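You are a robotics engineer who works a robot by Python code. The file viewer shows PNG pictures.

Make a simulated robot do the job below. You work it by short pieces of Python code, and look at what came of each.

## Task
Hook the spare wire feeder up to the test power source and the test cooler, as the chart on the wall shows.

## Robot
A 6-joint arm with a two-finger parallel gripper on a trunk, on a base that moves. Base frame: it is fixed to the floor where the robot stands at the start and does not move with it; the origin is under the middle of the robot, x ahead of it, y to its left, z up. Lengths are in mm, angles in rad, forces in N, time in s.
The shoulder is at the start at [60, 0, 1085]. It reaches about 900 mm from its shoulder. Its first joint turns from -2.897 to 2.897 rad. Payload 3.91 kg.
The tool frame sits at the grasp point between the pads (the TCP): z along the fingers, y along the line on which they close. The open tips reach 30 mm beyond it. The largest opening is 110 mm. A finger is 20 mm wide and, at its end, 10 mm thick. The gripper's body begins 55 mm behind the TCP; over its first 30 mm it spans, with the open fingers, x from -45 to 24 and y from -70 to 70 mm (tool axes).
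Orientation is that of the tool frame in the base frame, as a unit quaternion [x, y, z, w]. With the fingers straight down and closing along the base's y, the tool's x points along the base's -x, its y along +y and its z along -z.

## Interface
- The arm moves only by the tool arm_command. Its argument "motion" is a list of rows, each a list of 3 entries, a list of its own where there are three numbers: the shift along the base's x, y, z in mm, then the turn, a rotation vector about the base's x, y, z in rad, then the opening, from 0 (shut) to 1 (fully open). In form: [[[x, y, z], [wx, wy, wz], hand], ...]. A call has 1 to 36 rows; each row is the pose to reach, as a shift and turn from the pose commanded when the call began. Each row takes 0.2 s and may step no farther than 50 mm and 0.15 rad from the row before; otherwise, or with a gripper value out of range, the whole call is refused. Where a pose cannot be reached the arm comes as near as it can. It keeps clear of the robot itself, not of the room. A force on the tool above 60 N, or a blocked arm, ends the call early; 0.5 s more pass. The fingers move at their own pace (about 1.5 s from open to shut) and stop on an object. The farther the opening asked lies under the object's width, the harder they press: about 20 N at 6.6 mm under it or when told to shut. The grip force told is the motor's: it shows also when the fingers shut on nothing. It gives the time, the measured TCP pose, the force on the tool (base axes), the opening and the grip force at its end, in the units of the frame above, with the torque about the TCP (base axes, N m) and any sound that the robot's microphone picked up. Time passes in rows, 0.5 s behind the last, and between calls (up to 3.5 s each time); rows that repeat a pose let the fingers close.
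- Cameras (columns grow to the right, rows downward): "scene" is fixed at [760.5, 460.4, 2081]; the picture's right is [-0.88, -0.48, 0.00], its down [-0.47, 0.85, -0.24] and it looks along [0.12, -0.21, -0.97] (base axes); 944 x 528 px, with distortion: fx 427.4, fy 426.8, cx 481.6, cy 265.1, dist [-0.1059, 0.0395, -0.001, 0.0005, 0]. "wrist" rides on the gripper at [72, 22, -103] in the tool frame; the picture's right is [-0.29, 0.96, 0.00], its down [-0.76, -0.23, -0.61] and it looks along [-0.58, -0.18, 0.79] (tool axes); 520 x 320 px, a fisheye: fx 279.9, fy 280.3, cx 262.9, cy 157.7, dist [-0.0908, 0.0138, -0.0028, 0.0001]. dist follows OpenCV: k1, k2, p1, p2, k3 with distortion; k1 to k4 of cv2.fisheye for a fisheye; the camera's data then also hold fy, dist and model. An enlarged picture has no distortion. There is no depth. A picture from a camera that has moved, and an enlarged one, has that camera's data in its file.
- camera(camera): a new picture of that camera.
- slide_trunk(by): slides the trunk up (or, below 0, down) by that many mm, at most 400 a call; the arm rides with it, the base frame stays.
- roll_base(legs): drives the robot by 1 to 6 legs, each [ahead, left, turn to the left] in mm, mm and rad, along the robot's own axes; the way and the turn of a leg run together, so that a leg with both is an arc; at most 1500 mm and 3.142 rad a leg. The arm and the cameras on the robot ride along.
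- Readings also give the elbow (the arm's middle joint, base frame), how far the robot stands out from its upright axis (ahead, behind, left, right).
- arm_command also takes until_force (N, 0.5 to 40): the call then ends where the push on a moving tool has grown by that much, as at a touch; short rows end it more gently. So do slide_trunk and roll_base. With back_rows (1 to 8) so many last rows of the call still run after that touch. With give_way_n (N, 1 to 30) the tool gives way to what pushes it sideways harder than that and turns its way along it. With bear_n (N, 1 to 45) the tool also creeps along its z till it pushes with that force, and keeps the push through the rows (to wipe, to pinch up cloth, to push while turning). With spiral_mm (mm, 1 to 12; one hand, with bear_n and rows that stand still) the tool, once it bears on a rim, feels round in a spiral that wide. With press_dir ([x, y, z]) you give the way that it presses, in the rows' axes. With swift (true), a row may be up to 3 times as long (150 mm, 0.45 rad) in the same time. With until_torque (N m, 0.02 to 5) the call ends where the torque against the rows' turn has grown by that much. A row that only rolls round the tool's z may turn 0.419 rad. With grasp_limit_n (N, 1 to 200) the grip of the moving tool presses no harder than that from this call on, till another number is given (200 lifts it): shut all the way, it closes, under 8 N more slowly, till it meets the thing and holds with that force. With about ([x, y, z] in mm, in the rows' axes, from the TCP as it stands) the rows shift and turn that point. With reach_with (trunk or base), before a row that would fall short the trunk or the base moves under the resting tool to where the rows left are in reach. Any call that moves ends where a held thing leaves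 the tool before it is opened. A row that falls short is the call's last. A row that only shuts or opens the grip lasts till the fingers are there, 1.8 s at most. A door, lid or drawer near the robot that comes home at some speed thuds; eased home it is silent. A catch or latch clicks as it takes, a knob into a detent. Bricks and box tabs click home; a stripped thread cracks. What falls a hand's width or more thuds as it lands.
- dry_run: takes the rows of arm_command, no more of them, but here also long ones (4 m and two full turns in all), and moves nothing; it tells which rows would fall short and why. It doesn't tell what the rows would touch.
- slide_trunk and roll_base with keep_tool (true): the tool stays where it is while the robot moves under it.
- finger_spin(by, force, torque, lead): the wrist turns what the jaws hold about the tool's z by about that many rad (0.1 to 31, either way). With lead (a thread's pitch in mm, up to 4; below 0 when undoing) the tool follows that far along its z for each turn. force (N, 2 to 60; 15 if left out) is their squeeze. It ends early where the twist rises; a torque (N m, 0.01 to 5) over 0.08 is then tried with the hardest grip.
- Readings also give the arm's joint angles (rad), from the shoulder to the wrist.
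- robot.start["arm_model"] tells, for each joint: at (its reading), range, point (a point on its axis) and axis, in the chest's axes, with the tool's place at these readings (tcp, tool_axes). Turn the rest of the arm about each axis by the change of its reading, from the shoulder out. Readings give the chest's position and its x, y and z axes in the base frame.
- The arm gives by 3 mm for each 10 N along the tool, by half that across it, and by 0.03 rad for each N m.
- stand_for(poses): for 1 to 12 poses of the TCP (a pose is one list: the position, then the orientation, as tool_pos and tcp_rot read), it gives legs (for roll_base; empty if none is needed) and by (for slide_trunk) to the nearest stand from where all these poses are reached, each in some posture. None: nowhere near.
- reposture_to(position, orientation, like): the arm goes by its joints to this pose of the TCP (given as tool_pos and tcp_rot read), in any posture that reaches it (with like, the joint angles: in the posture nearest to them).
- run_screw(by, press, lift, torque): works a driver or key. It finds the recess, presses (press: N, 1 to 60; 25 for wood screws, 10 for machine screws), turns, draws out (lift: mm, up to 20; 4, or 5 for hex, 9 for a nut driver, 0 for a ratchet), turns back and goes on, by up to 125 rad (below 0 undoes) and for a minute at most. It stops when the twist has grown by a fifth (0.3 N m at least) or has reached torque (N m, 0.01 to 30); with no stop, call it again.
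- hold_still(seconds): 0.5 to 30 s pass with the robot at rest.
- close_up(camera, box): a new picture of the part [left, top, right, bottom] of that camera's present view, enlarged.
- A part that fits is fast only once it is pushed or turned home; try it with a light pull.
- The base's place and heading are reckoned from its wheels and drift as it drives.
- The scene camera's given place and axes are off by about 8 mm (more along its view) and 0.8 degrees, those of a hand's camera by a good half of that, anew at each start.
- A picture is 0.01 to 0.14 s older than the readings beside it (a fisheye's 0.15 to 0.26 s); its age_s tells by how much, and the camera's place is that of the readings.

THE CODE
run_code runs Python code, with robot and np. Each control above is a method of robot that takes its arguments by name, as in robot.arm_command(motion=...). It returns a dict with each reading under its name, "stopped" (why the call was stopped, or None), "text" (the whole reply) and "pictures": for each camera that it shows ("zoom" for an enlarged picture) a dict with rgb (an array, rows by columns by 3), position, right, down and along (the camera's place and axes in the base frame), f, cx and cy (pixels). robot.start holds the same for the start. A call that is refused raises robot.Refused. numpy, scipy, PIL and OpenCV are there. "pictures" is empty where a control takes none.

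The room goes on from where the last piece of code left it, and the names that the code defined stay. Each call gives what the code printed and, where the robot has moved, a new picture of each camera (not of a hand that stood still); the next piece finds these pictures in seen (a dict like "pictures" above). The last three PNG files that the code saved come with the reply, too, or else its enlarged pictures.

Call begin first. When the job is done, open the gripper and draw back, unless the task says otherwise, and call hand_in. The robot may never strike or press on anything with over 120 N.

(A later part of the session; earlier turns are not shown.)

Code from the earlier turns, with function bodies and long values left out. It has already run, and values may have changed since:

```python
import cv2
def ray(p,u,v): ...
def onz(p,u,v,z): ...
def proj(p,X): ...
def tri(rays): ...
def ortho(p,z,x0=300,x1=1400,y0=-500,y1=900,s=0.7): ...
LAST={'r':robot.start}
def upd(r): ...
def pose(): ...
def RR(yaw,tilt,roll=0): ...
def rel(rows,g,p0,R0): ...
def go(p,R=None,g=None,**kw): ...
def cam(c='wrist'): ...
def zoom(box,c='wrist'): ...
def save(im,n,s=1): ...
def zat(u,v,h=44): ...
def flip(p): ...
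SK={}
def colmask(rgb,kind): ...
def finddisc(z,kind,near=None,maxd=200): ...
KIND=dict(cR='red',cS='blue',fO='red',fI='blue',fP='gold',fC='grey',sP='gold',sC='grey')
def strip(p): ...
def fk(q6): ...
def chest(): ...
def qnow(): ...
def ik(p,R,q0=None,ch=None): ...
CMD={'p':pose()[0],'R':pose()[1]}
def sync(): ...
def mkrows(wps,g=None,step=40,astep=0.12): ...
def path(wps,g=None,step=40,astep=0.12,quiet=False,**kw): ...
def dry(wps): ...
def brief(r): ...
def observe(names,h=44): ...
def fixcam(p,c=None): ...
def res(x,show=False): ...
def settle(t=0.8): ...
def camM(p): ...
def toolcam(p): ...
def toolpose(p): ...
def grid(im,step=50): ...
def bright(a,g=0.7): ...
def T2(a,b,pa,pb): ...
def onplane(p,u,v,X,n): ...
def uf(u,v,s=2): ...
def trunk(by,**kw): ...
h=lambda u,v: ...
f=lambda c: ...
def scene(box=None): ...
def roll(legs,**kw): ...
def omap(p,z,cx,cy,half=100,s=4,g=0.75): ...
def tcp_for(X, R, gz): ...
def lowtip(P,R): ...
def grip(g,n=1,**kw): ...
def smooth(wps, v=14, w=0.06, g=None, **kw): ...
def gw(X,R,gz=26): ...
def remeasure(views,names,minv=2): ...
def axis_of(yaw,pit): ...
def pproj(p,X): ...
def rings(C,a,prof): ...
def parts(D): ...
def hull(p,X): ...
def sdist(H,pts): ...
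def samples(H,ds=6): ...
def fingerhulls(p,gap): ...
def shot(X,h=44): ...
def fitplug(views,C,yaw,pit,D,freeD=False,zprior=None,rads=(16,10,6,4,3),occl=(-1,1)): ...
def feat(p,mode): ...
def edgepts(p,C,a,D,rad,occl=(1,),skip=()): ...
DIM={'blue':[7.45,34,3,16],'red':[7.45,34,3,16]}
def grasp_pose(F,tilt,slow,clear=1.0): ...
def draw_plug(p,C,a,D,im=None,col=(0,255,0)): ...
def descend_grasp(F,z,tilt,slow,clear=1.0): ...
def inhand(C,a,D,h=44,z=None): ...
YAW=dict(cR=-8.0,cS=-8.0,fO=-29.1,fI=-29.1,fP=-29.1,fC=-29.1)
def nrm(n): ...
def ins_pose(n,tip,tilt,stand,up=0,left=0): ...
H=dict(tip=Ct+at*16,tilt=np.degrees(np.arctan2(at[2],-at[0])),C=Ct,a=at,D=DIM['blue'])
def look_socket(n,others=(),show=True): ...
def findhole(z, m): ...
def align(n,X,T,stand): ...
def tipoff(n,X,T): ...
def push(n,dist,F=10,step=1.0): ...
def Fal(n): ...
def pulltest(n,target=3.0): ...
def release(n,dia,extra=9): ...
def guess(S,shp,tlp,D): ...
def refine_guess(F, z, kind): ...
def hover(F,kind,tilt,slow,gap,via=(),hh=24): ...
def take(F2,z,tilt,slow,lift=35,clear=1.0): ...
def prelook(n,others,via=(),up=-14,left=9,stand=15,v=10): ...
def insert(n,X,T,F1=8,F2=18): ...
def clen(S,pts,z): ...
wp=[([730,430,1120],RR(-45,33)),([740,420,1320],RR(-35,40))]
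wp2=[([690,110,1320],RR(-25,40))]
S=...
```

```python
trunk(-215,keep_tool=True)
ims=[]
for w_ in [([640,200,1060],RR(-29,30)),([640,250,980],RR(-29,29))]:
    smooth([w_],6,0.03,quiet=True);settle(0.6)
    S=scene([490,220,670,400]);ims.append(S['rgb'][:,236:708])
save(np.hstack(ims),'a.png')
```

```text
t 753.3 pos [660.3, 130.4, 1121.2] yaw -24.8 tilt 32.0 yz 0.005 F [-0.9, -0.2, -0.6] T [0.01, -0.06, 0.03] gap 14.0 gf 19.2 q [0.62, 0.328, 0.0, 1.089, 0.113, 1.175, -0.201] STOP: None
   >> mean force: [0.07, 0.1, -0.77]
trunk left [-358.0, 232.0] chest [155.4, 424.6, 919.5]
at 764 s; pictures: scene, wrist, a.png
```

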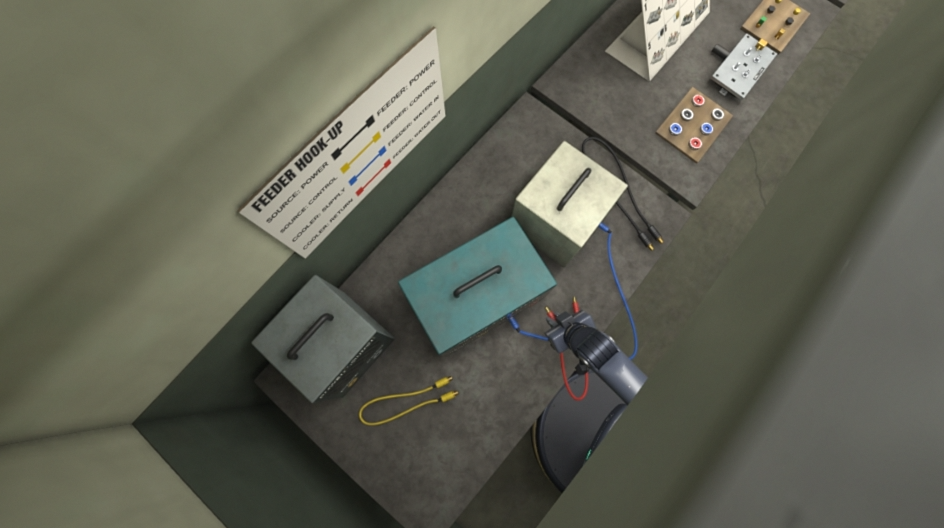

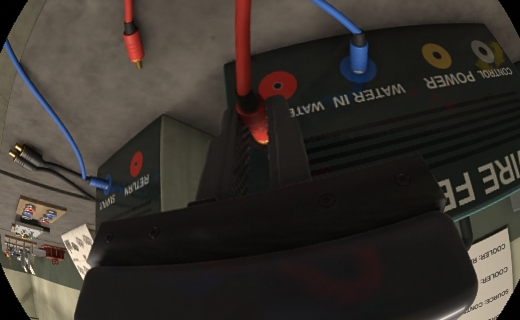

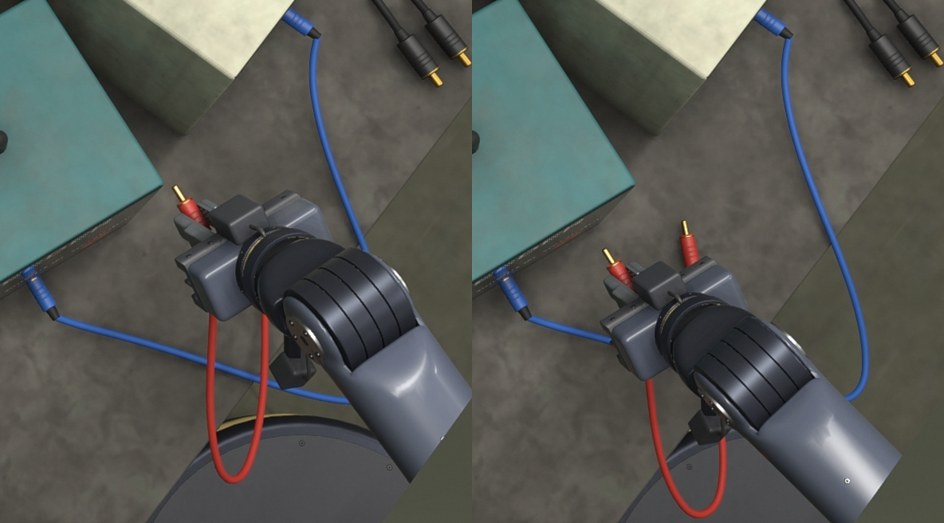

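```python
def setH(h=44):
    Ct,at,Fh,zh=inhand(H['C'],H['a'],H['D'],h);at=at*[1,0,1];at/=np.linalg.norm(at)
    H.update(tip=Ct+at*H['D'][3],tilt=np.degrees(np.arctan2(at[2],-at[0])),C=Ct,a=at);return Fh
H['C']=np.array([-15.4,-0.5,35.5]);Fh=setH();save(Fh['im'],'b.png')
o,T=prelook('fO',('fP',),left=11,stand=17,v=6)
```

```text
shoulder [664.68 239.44 959.84] yaw -29.7 pitch -0.7 D [ 7.45 34.    3.   16.  ] cam shifts [0.08 0.15 0.05]
in hand: shoulder [-13.47   0.59  30.99] tip [-27.39   0.41  38.88] tilt 29.5 side -0.6
dry: every row is in reach
t 769.5 pos [663.6, 262.7, 894.1] yaw -29.4 tilt 29.4 yz -0.004 F [0.9, 0.4, -0.3] T [-0.03, 0.06, 0.04] gap 14.0 gf 19.9 q [0.298, 0.37, 0.0, 1.73, -0.206, 0.548, 0.361] STOP: None
fO seen - stored: left 0.68 up 0.08
fP seen - stored: left 0.56 up 0.61
tool by camera - cmd [-0.06  1.18 -0.57] [-0.09  0.21 -0.3 ] meas-cmd [-0.11  1.38 -0.7 ]
shoulder [689.9  247.37 872.37] yaw -29.6 pitch 1.8 D [ 7.45 34.    3.   16.  ] cam shifts [0.04 0.13 0.02]
in hand: shoulder [-15.64  -0.09  34.03] tip [-29.83  -0.16  41.43] tilt 27.6 side -0.3
tip change [-2.44 -0.75  2.55]
at 770 s; pictures: scene, wrist, b.png, a.png
```

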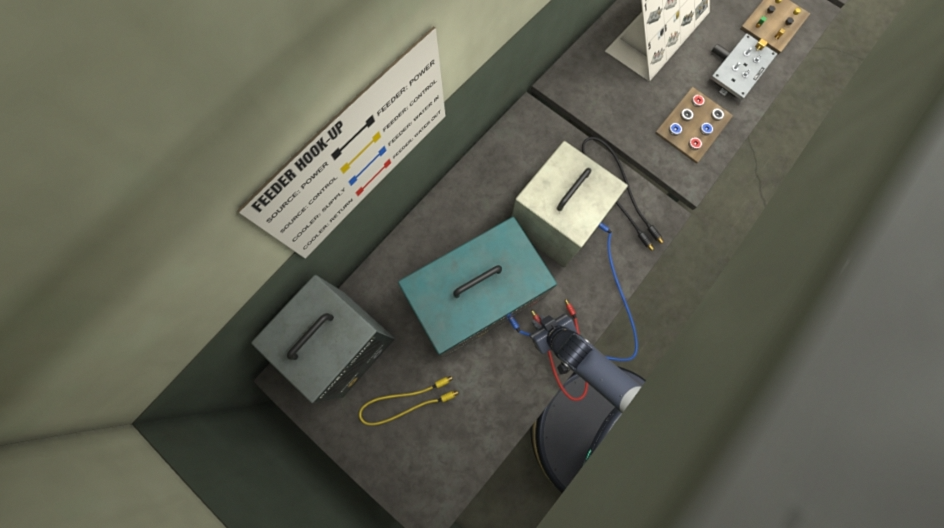

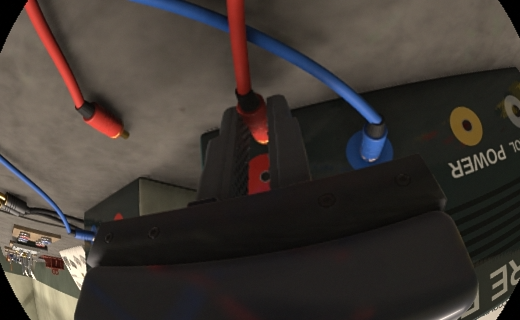

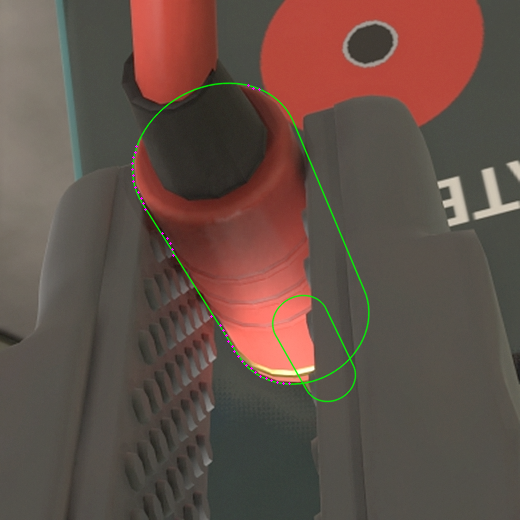

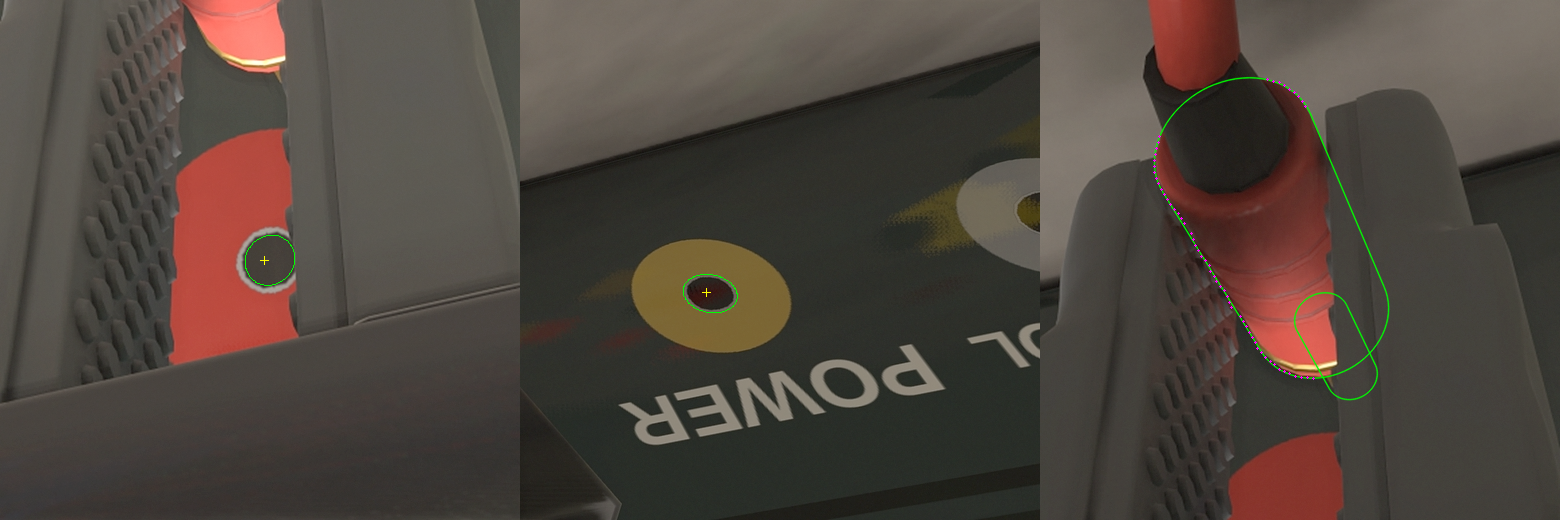

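```python
def insert(n,X,T,F1=8,F2=18):
    Lp=H['D'][3];Rd=RR(YAW[n],H['tilt']);Pd=X-nrm(n)*3-Rd@H['tip']
    go(CMD['p']+Pd-T[0],Rd@T[1].T@CMD['R'],step=4,astep=0.02,quiet=True);settle(0.6)
    r=push(n,Lp+5,F1,0.8);heard=r['text']
    settle(0.6);z=shot(SK[n],50);d=tipoff(n,X,z['tool']);print('tip depth, left, up',d)
    if d[0]>4 :
        if 'snap' not in heard or d[0]<Lp-1.5:
            r=push(n,Lp-d[0]+5,F2,0.6);heard+=r['text']
            settle(0.6);z=shot(SK[n],50);d=tipoff(n,X,z['tool']);print('tip depth, left, up',d)
    save(bright(z['rgb']),'a.png');return 'snap' in heard,d
H.update(C=np.array([-15.6,-0.4,34.2]),tip=np.array([-29.8,-0.4,41.6]),tilt=27.8)
X=o['fO']+axis_of(YAW['fO']+90,0)*0.15
ok,d=insert('fO',X,T);print(ok)
```

```text
t 777.3 pos [680.2, 241.5, 913.9] yaw -28.9 tilt 28.0 yz 0.000 F [-2.0, -0.2, 0.4] T [-0.03, -0.04, 0.0] gap 14.0 gf 19.7 q [0.342, 0.4, 0.0, 1.614, -0.12, 0.649, 0.239] STOP: stopped in row 21: the force on the tool changed by as much as was asked; the commanded pose now lies on the row's line, as far along as the tool got
   >> stopped in row 21: the force on the tool changed by as much as was asked; the commanded pose now lies on the row's line, as far along as the tool got
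went 13.2 of 21.0; force along -1.7 left -1.1 up 0.4
tip depth, left, up [10.05  0.94  2.14]
t 781.9 pos [684.5, 239.0, 914.1] yaw -29.1 tilt 27.5 yz 0.001 F [-15.2, 7.0, 3.8] T [0.02, 0.14, -0.04] gap 14.0 gf 20.2 q [0.346, 0.421, 0.0, 1.583, -0.113, 0.668, 0.23] STOP: None
   >> heard: snap
went 5.1 of 10.9; force along -16.7 left -1.3 up 3.8
tip depth, left, up [16.41 -0.06  2.09]
True
at 783 s; pictures: scene, wrist, a.png
```

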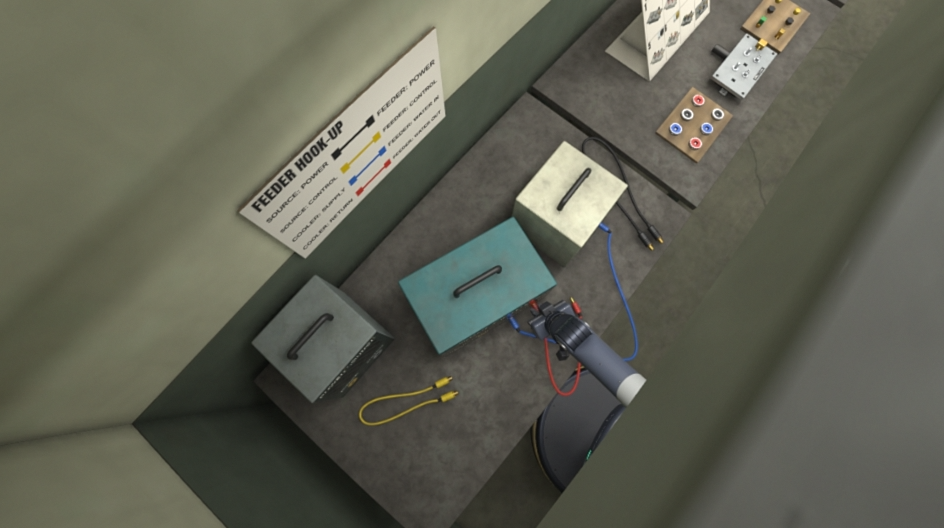

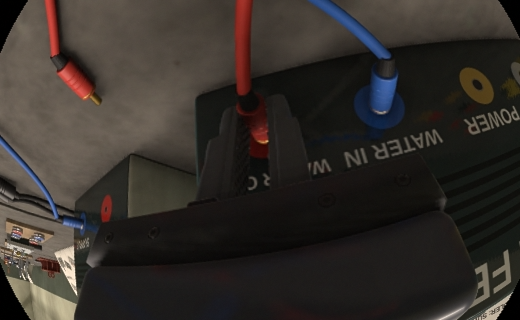

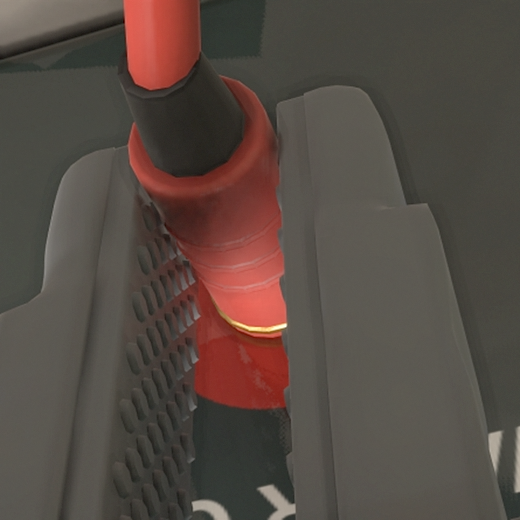

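```python
pulltest('fO');release('fO',15)
go([600,330,1060],RR(-35,25),g=0.3,quiet=True);settle()
S=scene([520,260,640,400]);save(grid(bright(S['rgb'])),'a.png')
```

```text
pull (force, place) [(-15.3, -30.9), (-8.7, -31.1), (-3.4, -31.2), (0.5, -31.2), (3.0, -31.3)] [2.99 0.2  1.07]
t 789.3 pos [684.6, 238.3, 913.0] yaw -28.8 tilt 28.0 yz 0.003 F [-0.5, 0.9, 1.0] T [-0.04, 0.01, 0.01] gap 23.7 gf 0.1 q [0.346, 0.414, 0.0, 1.599, -0.117, 0.648, 0.232] STOP: None
   >> mean force: [0.45, 0.32, 0.31]
at 794 s; pictures: scene, wrist, a.png
```

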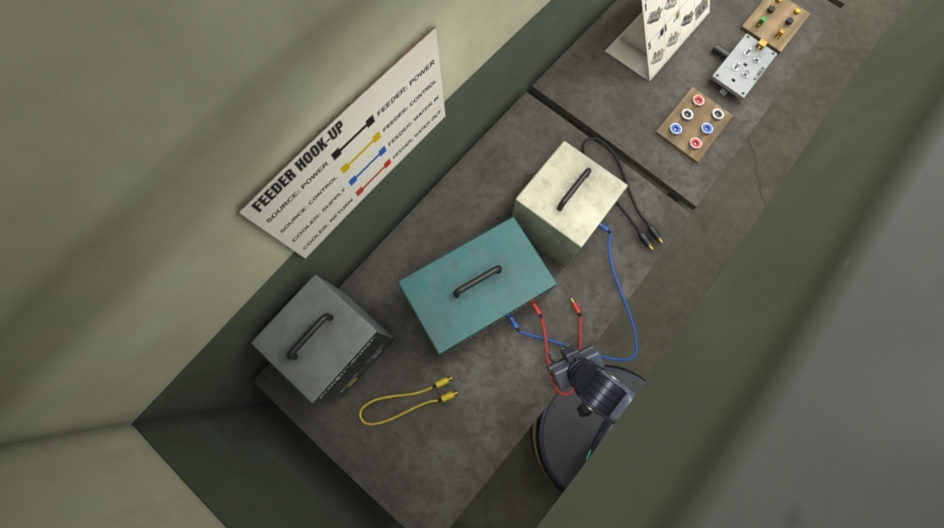

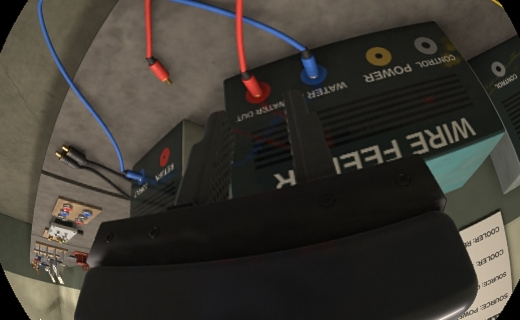

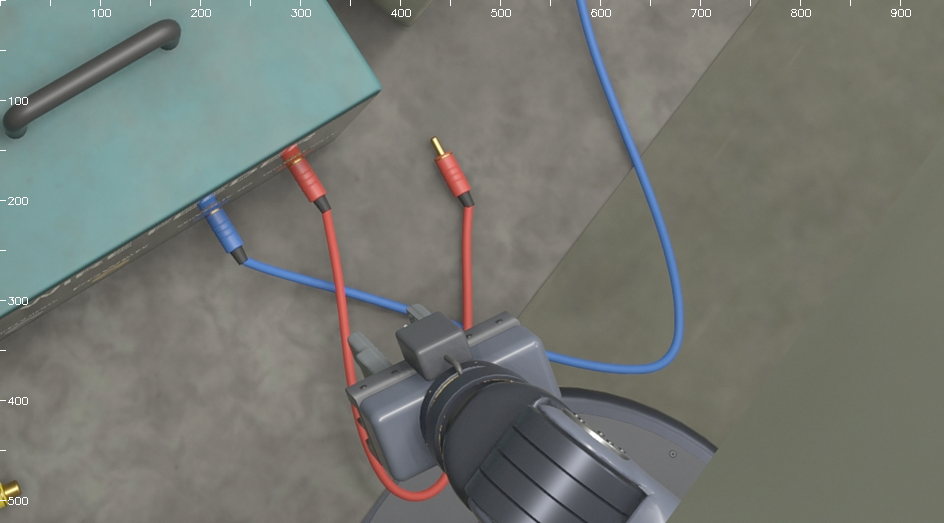

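```python
Fo=guess(S,(443,155),(469,205),DIM['red']);print(Fo)
F2,z=hover(Fo,'red',28,-25,30)
save(F2['im'],'b.png')
if abs(F2['yaw']-Fo['yaw'])<8 and np.linalg.norm(F2['C']-Fo['C'])<10 and abs(F2['pit'])<6: take(F2,z,28,-25)
```

```text
{'C': array([608.15, 149.35, 847.15]), 'yaw': -34.980143292431535, 'pit': 0.0, 'a': array([ 0.82, -0.57, -0.  ]), 'D': array([ 7.45, 34.  ,  3.  , 16.  ])}
dry: every row is in reach
shift [3.18 0.63 0.  ]
shoulder [609.25 152.59 848.25] yaw -34.2 pitch -0.6 D [ 7.45 34.    3.   16.  ] cam shifts [ 0.28  0.35 -0.69]
t 799.5 pos [584.1, 169.0, 870.6] yaw -34.5 tilt 28.0 yz -0.007 F [0.4, -1.0, 2.3] T [0.03, -0.03, 0.02] gap 29.6 gf 0.2 q [0.599, 0.349, 0.0, 1.84, -0.016, 0.463, 0.01] STOP: None
shoulder [608.38 153.   848.42] yaw -34.4 pitch -0.9 D [ 7.45 34.    3.   16.  ] cam shifts [ 0.07  0.13 -0.08]
before closing [-14.16   0.29  33.35] tip [-28.16   0.29  41.1 ] tilt 28.9
t 801.2 pos [584.8, 169.4, 871.4] yaw -34.5 tilt 28.2 yz -0.004 F [0.3, 2.3, 3.8] T [0.12, -0.08, -0.01] gap 13.9 gf 20.4 q [0.599, 0.349, 0.0, 1.841, -0.007, 0.461, 0.005] STOP: None
   >> mean force: [0.73, 2.16, 3.36]
shoulder [608.67 152.48 882.37] yaw -35.4 pitch 0.6 D [ 7.45 34.    3.   16.  ] cam shifts [0.04 0.09 0.02]
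in hand: shoulder [-15.74  -0.39  35.03] tip [-29.94  -0.63  42.42] tilt 27.5 side -0.9
at 803 s; pictures: scene, wrist, b.png, a.png
```

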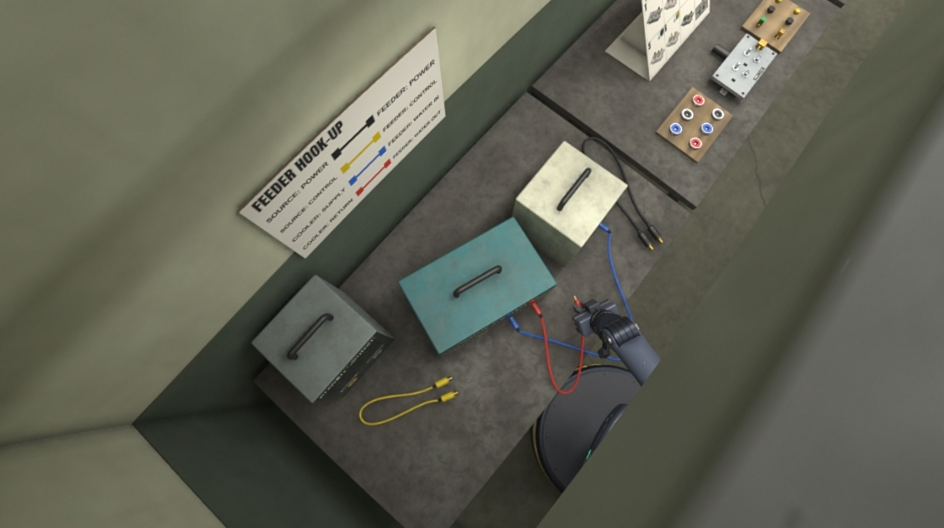

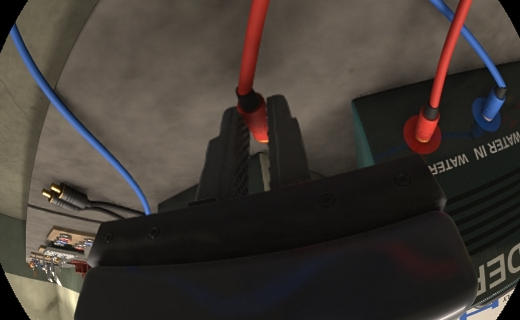

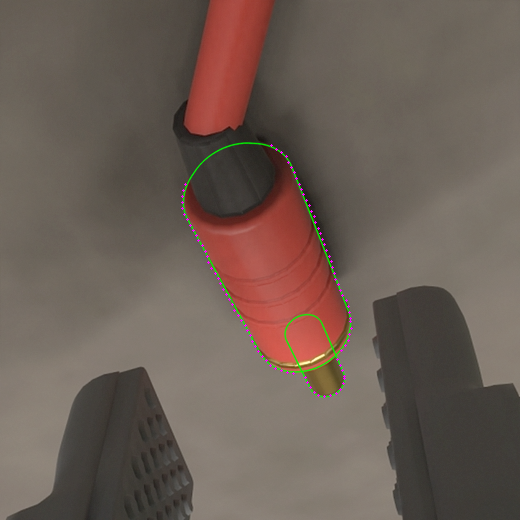

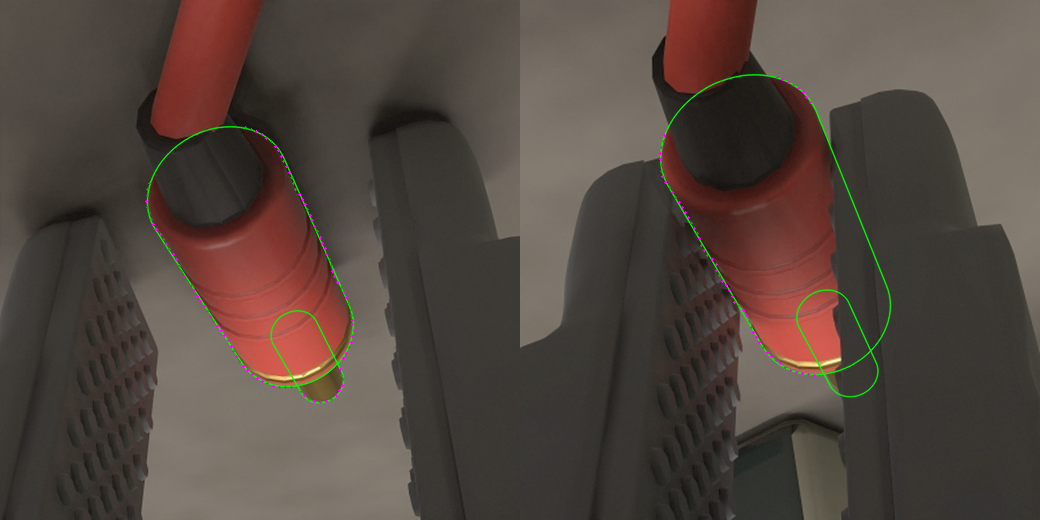

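```python
H['tip']=np.array([-30.2,-0.5,42.9]);H['tilt']=27.8
o,T=prelook('cR',(),via=[([580,120,950],RR(-25,28))],left=12,stand=17,v=8)
```

```text
dry: every row is in reach
t 810.9 pos [607.9, 31.9, 896.5] yaw -8.1 tilt 27.8 yz 0.004 F [0.4, 0.6, -0.1] T [0.03, 0.0, -0.02] gap 13.9 gf 19.8 q [0.901, 0.611, 0.0, 1.354, 0.442, 0.866, -0.998] STOP: None
tool by camera - cmd [-1.16 -1.4  -2.23] [ 0.29 -0.06 -0.13] meas-cmd [-1.51 -1.11 -1.48]
shoulder [638.24  26.83 872.15] yaw -8.8 pitch 0.8 D [ 7.45 34.    3.   16.  ] cam shifts [0.01 0.08 0.01]
in hand: shoulder [-15.91  -0.4   35.07] tip [-30.16  -0.59  42.35] tilt 27.0 side -0.7
tip change [ 0.04 -0.09 -0.55]
at 812 s; pictures: scene, wrist, a.png
```

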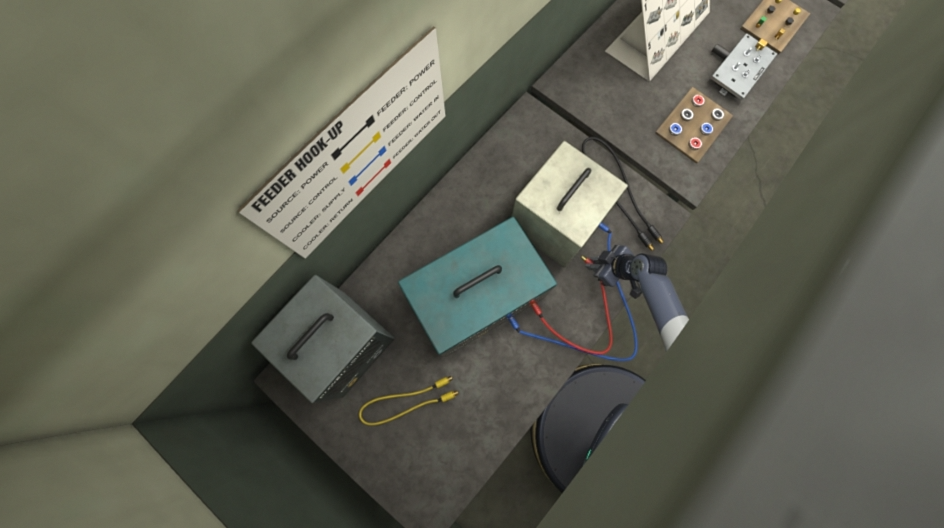

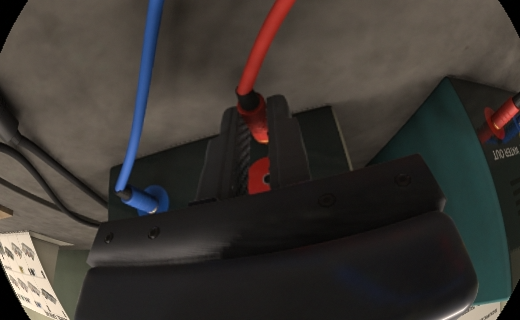

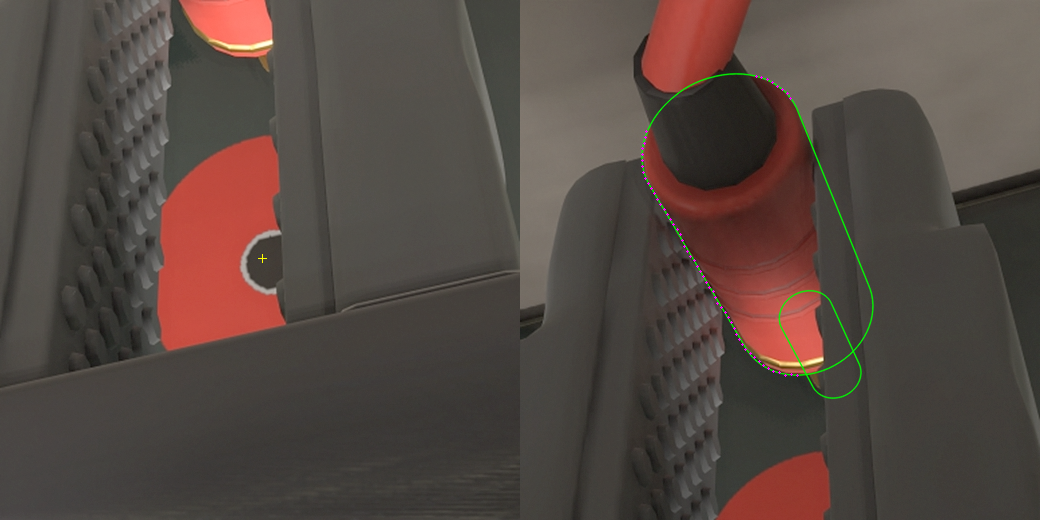

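```python
go(CMD['p']+axis_of(YAW['cR']+90,0)*5+[0,0,2],step=3,quiet=True);settle()
o,T,im=look_socket('cR');save(im,'b.png')
if 'cR' in o:
    ok,d=insert('cR',o['cR'],T);print(ok)
```

```text
cR seen - stored: left 1.64 up 0.42
tool by camera - cmd [-1.78 -1.05 -2.72] [ 0.34 -0.08 -0.05] meas-cmd [-0.4  -0.86 -2.08]
t 820.2 pos [635.2, 19.0, 913.6] yaw -8.3 tilt 27.5 yz -0.008 F [-2.0, 0.1, 0.5] T [-0.02, -0.01, 0.0] gap 13.8 gf 19.9 q [0.871, 0.653, 0.0, 1.223, 0.389, 0.927, -0.913] STOP: stopped in row 21: the force on the tool changed by as much as was asked; the commanded pose now lies on the row's line, as far along as the tool got
   >> stopped in row 21: the force on the tool changed by as much as was asked; the commanded pose now lies on the row's line, as far along as the tool got
went 12.6 of 21.0; force along -2.0 left -0.2 up 0.5
tip depth, left, up [10.25 -0.88  2.3 ]
t 824.5 pos [641.0, 16.4, 915.2] yaw -8.1 tilt 26.9 yz -0.007 F [-12.9, 3.7, 1.7] T [0.08, 0.23, 0.05] gap 13.8 gf 20.3 q [0.859, 0.67, 0.0, 1.194, 0.372, 0.944, -0.888] STOP: None
   >> heard: snap
went 6.1 of 10.7; force along -13.3 left 1.9 up 1.7
tip depth, left, up [16.07  0.25  2.3 ]
True
at 825 s; pictures: scene, wrist, b.png, a.png
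```

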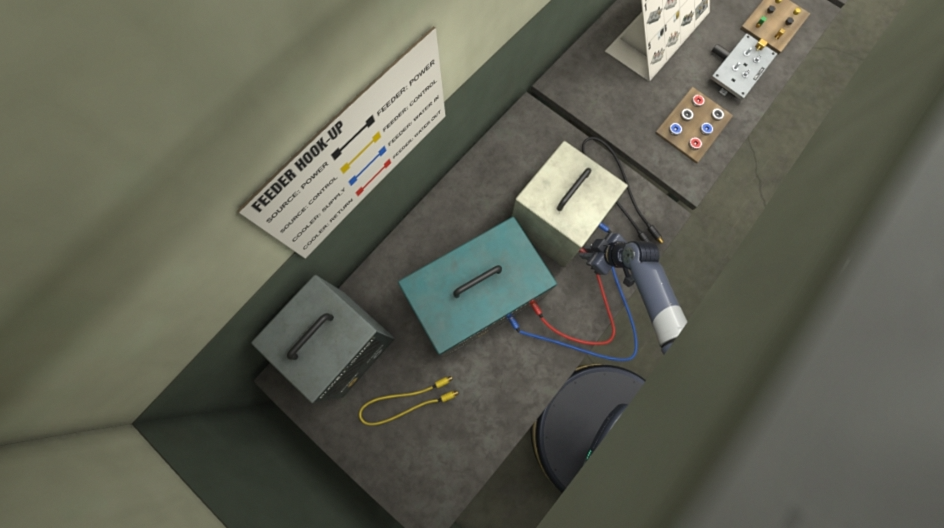

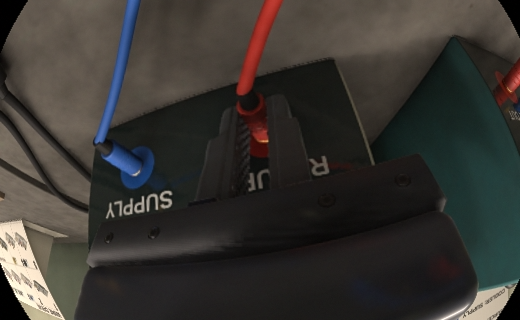

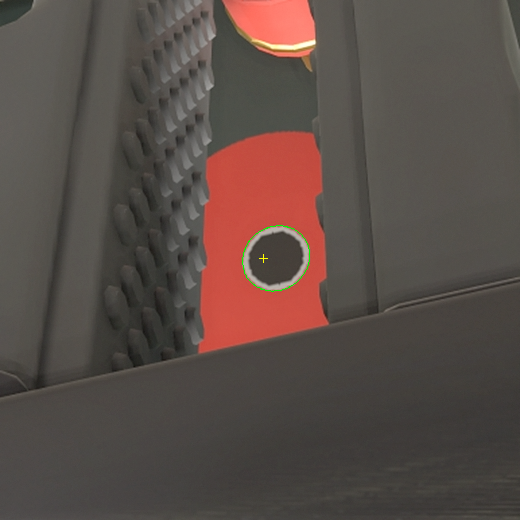

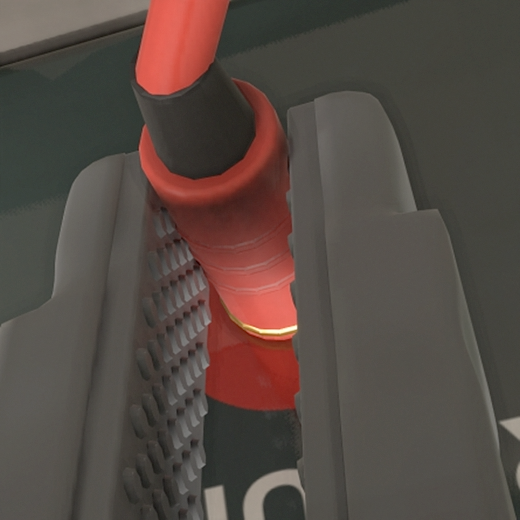

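```python
pulltest('cR');release('cR',15)
path([([560,120,1080],RR(-10,25)),([600,400,1120],RR(-10,25))],g=1,quiet=True)
roll([[110,135,0]])
S=scene([290,290,480,440]);save(grid(bright(S['rgb'])),'a.png')
```

```text
pull (force, place) [(-12.8, -30.1), (-6.9, -30.2), (0.3, -30.6), (0.8, -30.6), (1.0, -30.6), (0.6, -30.6), (4.0, -30.7)] [ 3.97 -2.66  1.78]
t 833.9 pos [640.4, 17.7, 913.0] yaw -8.0 tilt 27.7 yz -0.009 F [-0.1, -0.7, 0.5] T [0.0, -0.02, 0.0] gap 23.4 gf 0.1 q [0.864, 0.663, 0.0, 1.213, 0.391, 0.923, -0.913] STOP: None
   >> mean force: [0.09, -0.52, 0.62]
t 842.0 pos [711.8, 532.9, 1118.1] yaw -9.9 tilt 25.2 yz -0.000 F [-0.4, 0.3, 0.0] T [-0.01, -0.02, 0.01] gap 109.4 gf 0.1 q [0.033, -0.016, 0.0, 1.433, -0.058, 1.288, 0.138] STOP: None
base [266.6, 557.1, -0.0] chest [264.0, 559.0, 918.8] tcp [711.8, 532.9, 1118.1]
at 843 s; pictures: scene, wrist, a.png
```

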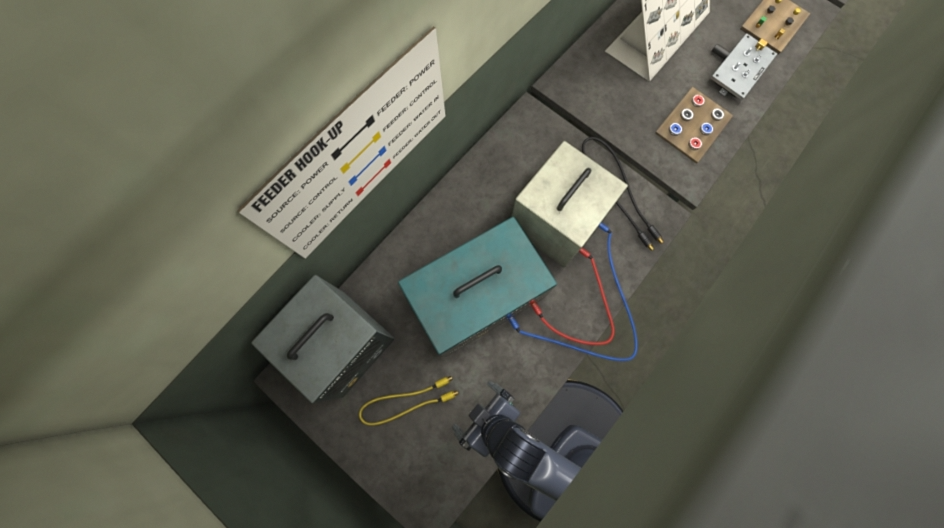

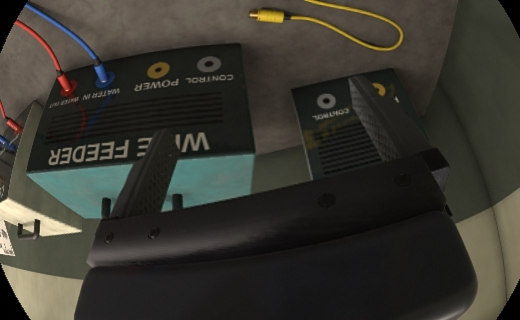

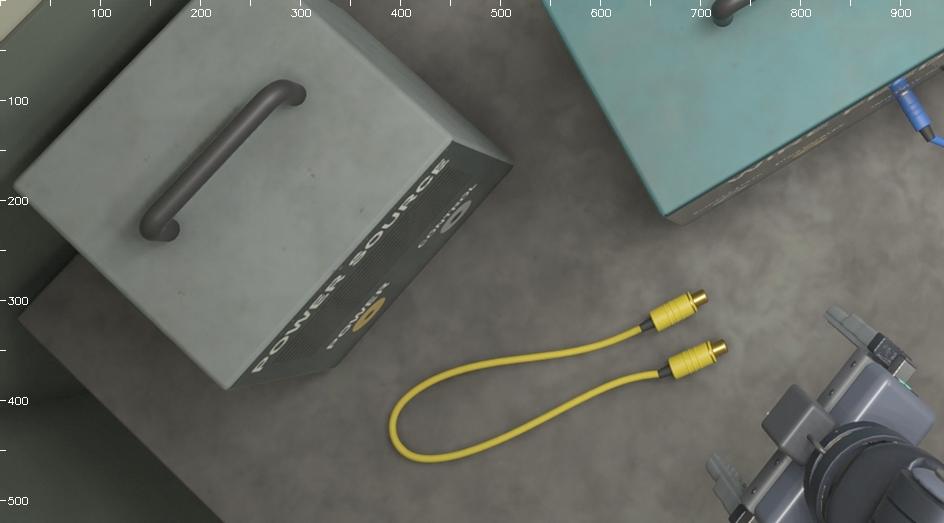

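```python
w=fixcam(cam())
SK['sC']=onz(w,326,101,888.7);SK['sP']=onz(S,369,313,888.7);SK['fC']=onz(w,208.5,63.5,888.7);print(SK['sC'],onz(S,457,216,888.7),SK['sP'],SK['fC'])
YAW.update(sC=-11.,sP=-11.)
def finddisc2(z,n):
    b=finddisc(z,KIND[n],proj(z,SK[n])[0],130)
    return b
def remeasure(views,names,minv=2):
    obs={n:[] for n in names};ims=[]
    for p,R in views:
        if not dry([(p,R)]): continue
        r=go(p,R,quiet=True);settle()
        w=fixcam(cam())
        for n in names:
            u,v=proj(w,SK[n])[0]
            if not(30<u<490 and 15<v<200): continue
            z=fixcam(zat(u,v)); b=finddisc(z,KIND[n],proj(z,SK[n])[0],130)
            if b is None and KIND[n]=='grey':
                z2=dict(z,rgb=np.clip(z['rgb']*1.5,0,255).astype(np.uint8));b=finddisc(z2,KIND[n],proj(z,SK[n])[0],130)
            if b is not None:
                obs[n].append(ray(z,*b[1][0]));im=bright(z['rgb']).copy();cv2.ellipse(im,b[1],(0,255,0),1);c=np.round(b[1][0]).astype(int);ims.append(cv2.getRectSubPix(im,(160,160),tuple(map(float,c))))
    out={}
    for n in names:
        if len(obs[n])>=minv:
            X,e=tri(obs[n]);print(n,X,'moved',X-SK[n],'res',e);out[n]=X
        else: print(n,'seen',len(obs[n]))
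    while len(ims)%6: ims.append(np.zeros((160,160,3),np.uint8))
    save(np.vstack([np.hstack(ims[i:i+6]) for i in range(0,len(ims),6)]),'a.png')
    return out,obs
o,obs=remeasure([([700,400,960],RR(0,33)),([720,480,1000],RR(-30,25)),([760,530,950],RR(-55,35)),([860,600,960],RR(-10,33)),([920,690,960],RR(-30,33)),([920,600,1010],RR(15,25)),([880,700,950],RR(-15,38))],['fP','fC','sC','sP'])
```

```text
[1012.15  555.83  888.7 ] [1011.35  556.82  888.7 ] [1030.15  655.5   888.7 ] [827.52 430.48 888.7 ]
dry: every row is in reach
dry: every row is in reach
dry: every row is in reach
dry: every row is in reach
dry: every row is in reach
dry: every row is in reach
dry: every row is in reach
fP [791.91 366.23 889.74] moved [ 0.7  -0.63  1.63] res [0.8, 1.29, 0.96]
fC [832.44 431.5  893.89] moved [4.92 1.02 5.19] res [5.0, 6.04, 5.95, 22.5, 5.97]
sC [1012.78  557.26  889.07] moved [0.62 1.43 0.37] res [0.79, 0.47, 0.82, 0.79, 1.23, 0.56]
sP [1029.95  655.66  889.56] moved [-0.2   0.16  0.86] res [0.5, 0.94, 0.68, 1.16, 0.71]
at 861 s; pictures: scene, wrist, a.png
```

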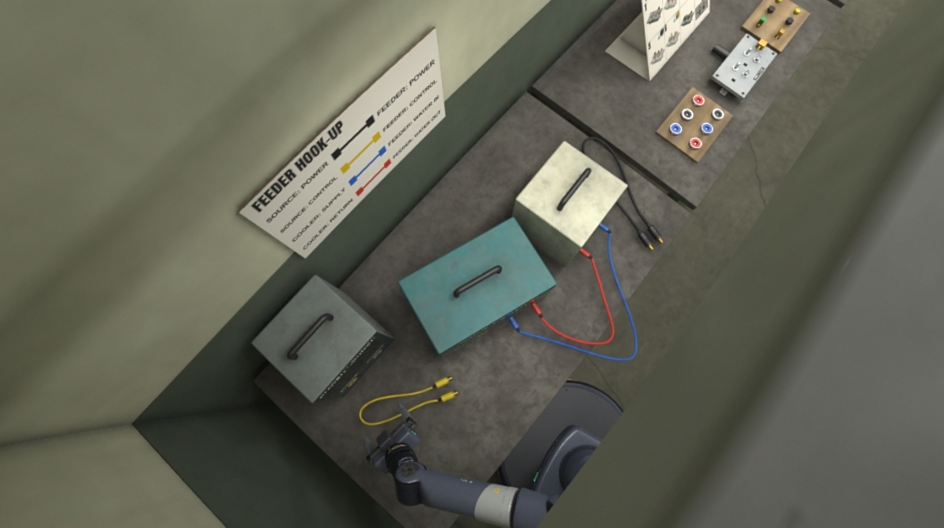

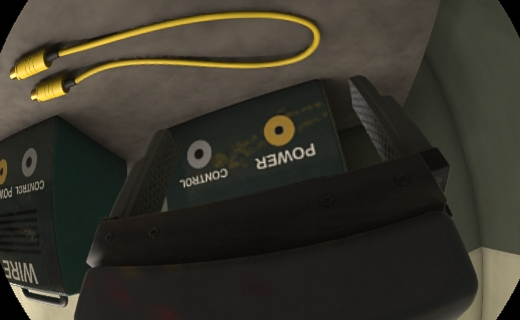

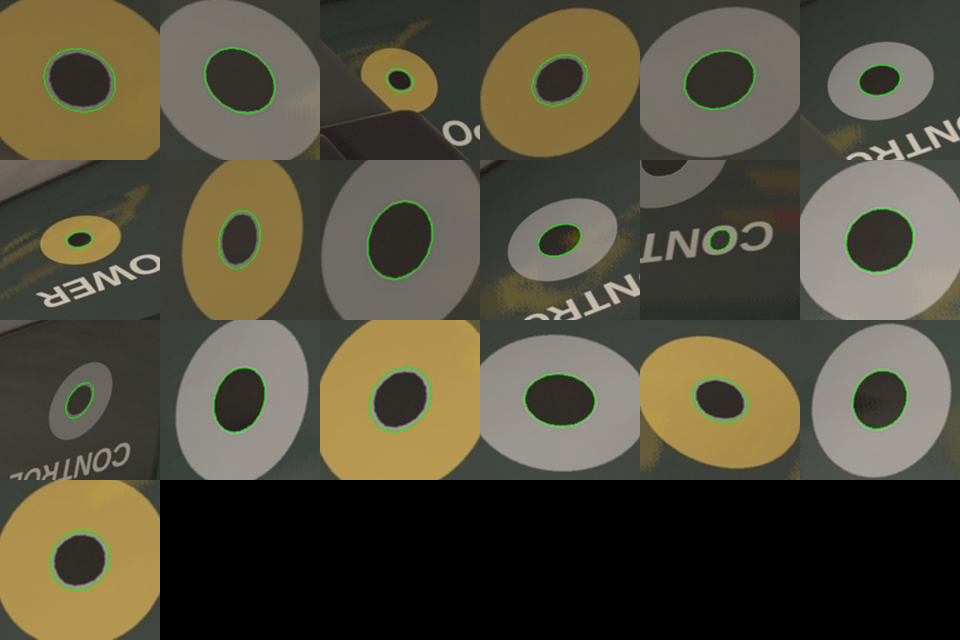

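```python
X,e=tri([obs['fC'][i] for i in (0,1,2,4)]);print(X,e);o['fC']=X;SK.update(o)
d=SK['sP']-SK['sC'];YAW['sC']=YAW['sP']=float(-np.degrees(np.arctan2(d[0],d[1])));d=SK['fC']-SK['fP'];print(YAW['sC'],-np.degrees(np.arctan2(d[0],d[1])))
DIM['yellow']=[10,34,5.5,12]
Fy=guess(S,(711,351),(661,373),DIM['yellow']);print(Fy)
Xc=Fy['C']-Fy['a']*10
path([([800,620,980],RR(-25,20)),([800,555,930],RR(-35,-10))],quiet=True);settle();y1=shot(Xc,50)
go([750,560,905],RR(-10,35),quiet=True);settle();y2=shot(Xc,50)
go([745,490,925],RR(40,25),quiet=True);settle();y3=shot(Xc,50)
save(np.hstack([grid(bright(p['rgb'])) for p in (y1,y2,y3)]),'a.png')
```

```text
[828.66 431.43 889.5 ] [0.82, 1.12, 0.58, 0.43]
-9.900124637837974 -29.405055917219507
{'C': array([779.11, 546.54, 849.7 ]), 'yaw': -126.97720395599075, 'pit': 0.0, 'a': array([-0.6, -0.8,  0. ]), 'D': array([10. , 34. ,  5.5, 12. ])}
at 870 s; pictures: scene, wrist, a.png
```

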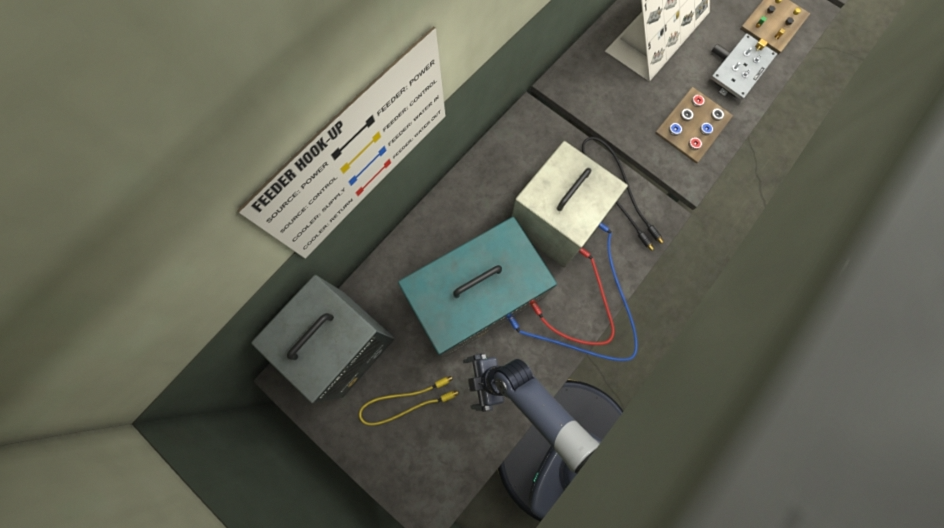

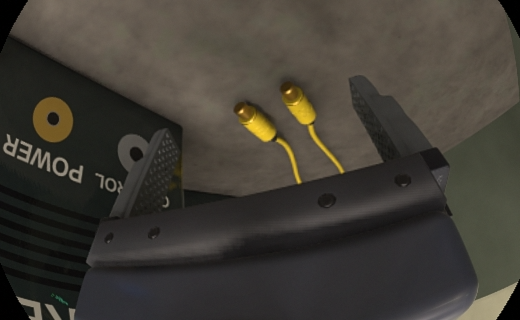

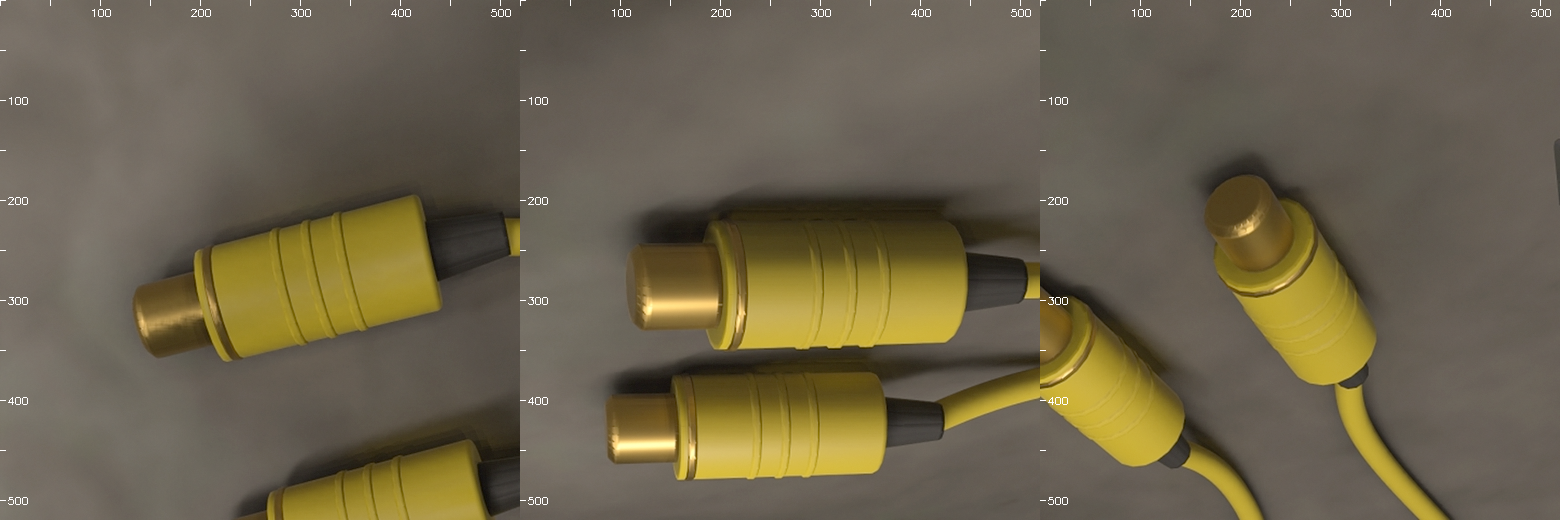

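```python
sh=onz(y1,210,305,849);tl=onz(y1,430,252,852);tp=onz(y1,138,321,848);print(sh,np.linalg.norm(sh-tl),np.linalg.norm(sh-tp))
yw=np.degrees(np.arctan2(*(tp-tl)[1::-1]))
Fy=fitplug([y1,y2,y3],sh,yw,-4,[9.2,35,6,11],freeD=True,rads=(20,14,8,5,3));save(Fy['im'],'a.png')
```

```text
[779.62 545.66 849.  ] 36.12850251617091 12.418255533890756
shoulder [779.59 545.7  848.4 ] yaw -127.2 pitch -0.3 D [ 9.24 36.42  5.99 11.71] cam shifts [-0.27  0.35  0.16 -0.17  0.02 -0.31  0.82 -0.09  0.34]
at 870 s; pictures: a.png
```

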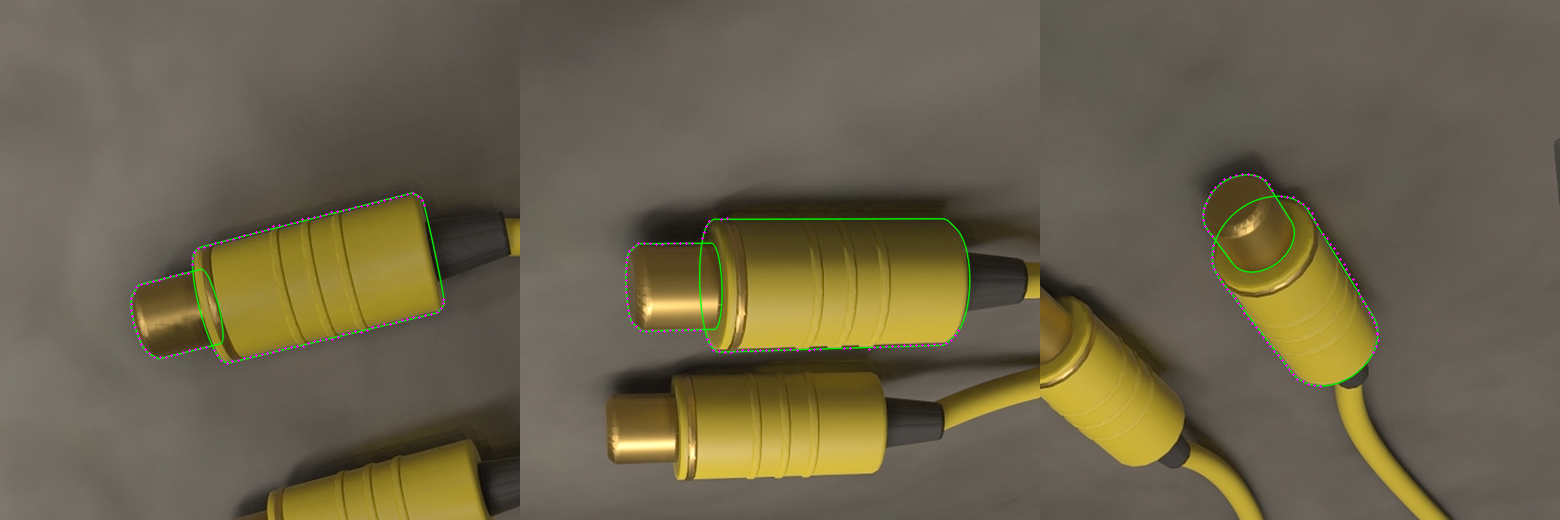

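```python
DIM['yellow']=[9.2,36.3,5.95,11.8];Fy['D']=np.array(DIM['yellow']);Fy['C'][2]=848.7
_cm=colmask
def colmask(rgb,kind):
    if kind=='yellow':
        hsv=cv2.cvtColor(rgb,cv2.COLOR_RGB2HSV).astype(int);h_,s_,v_=hsv[...,0],hsv[...,1],hsv[...,2]
        return ((h_>21)&(h_<34)&(s_>130)&(v_>50)).astype(np.uint8)
    return _cm(rgb,kind)
F2,z=hover(Fy,'yellow',28,-27,31,via=[([730,530,1020],RR(0,20)),([770,570,1020],RR(-90,20))],hh=26)
save(F2['im'],'b.png');brief(LAST['r'])
```

```text
dry: every row is in reach
shift [ 0.7  -0.26  0.  ]
shoulder [779.85 545.04 848.43] yaw -127.4 pitch -0.3 D [ 9.2  36.3   5.95 11.8 ] cam shifts [0.18 0.13 0.24]
t 877.8 pos [799.3, 571.7, 898.7] yaw -127.2 tilt 28.2 yz -0.005 F [0.1, 0.8, -0.1] T [0.04, 0.01, -0.01] gap 31.1 gf 0.1 q [-0.169, 0.752, 0.0, 1.112, -0.326, 1.646, 2.419] STOP: None
   >> mean force: [-0.13, 0.03, -0.14]
at 878 s; pictures: scene, wrist, b.png
```

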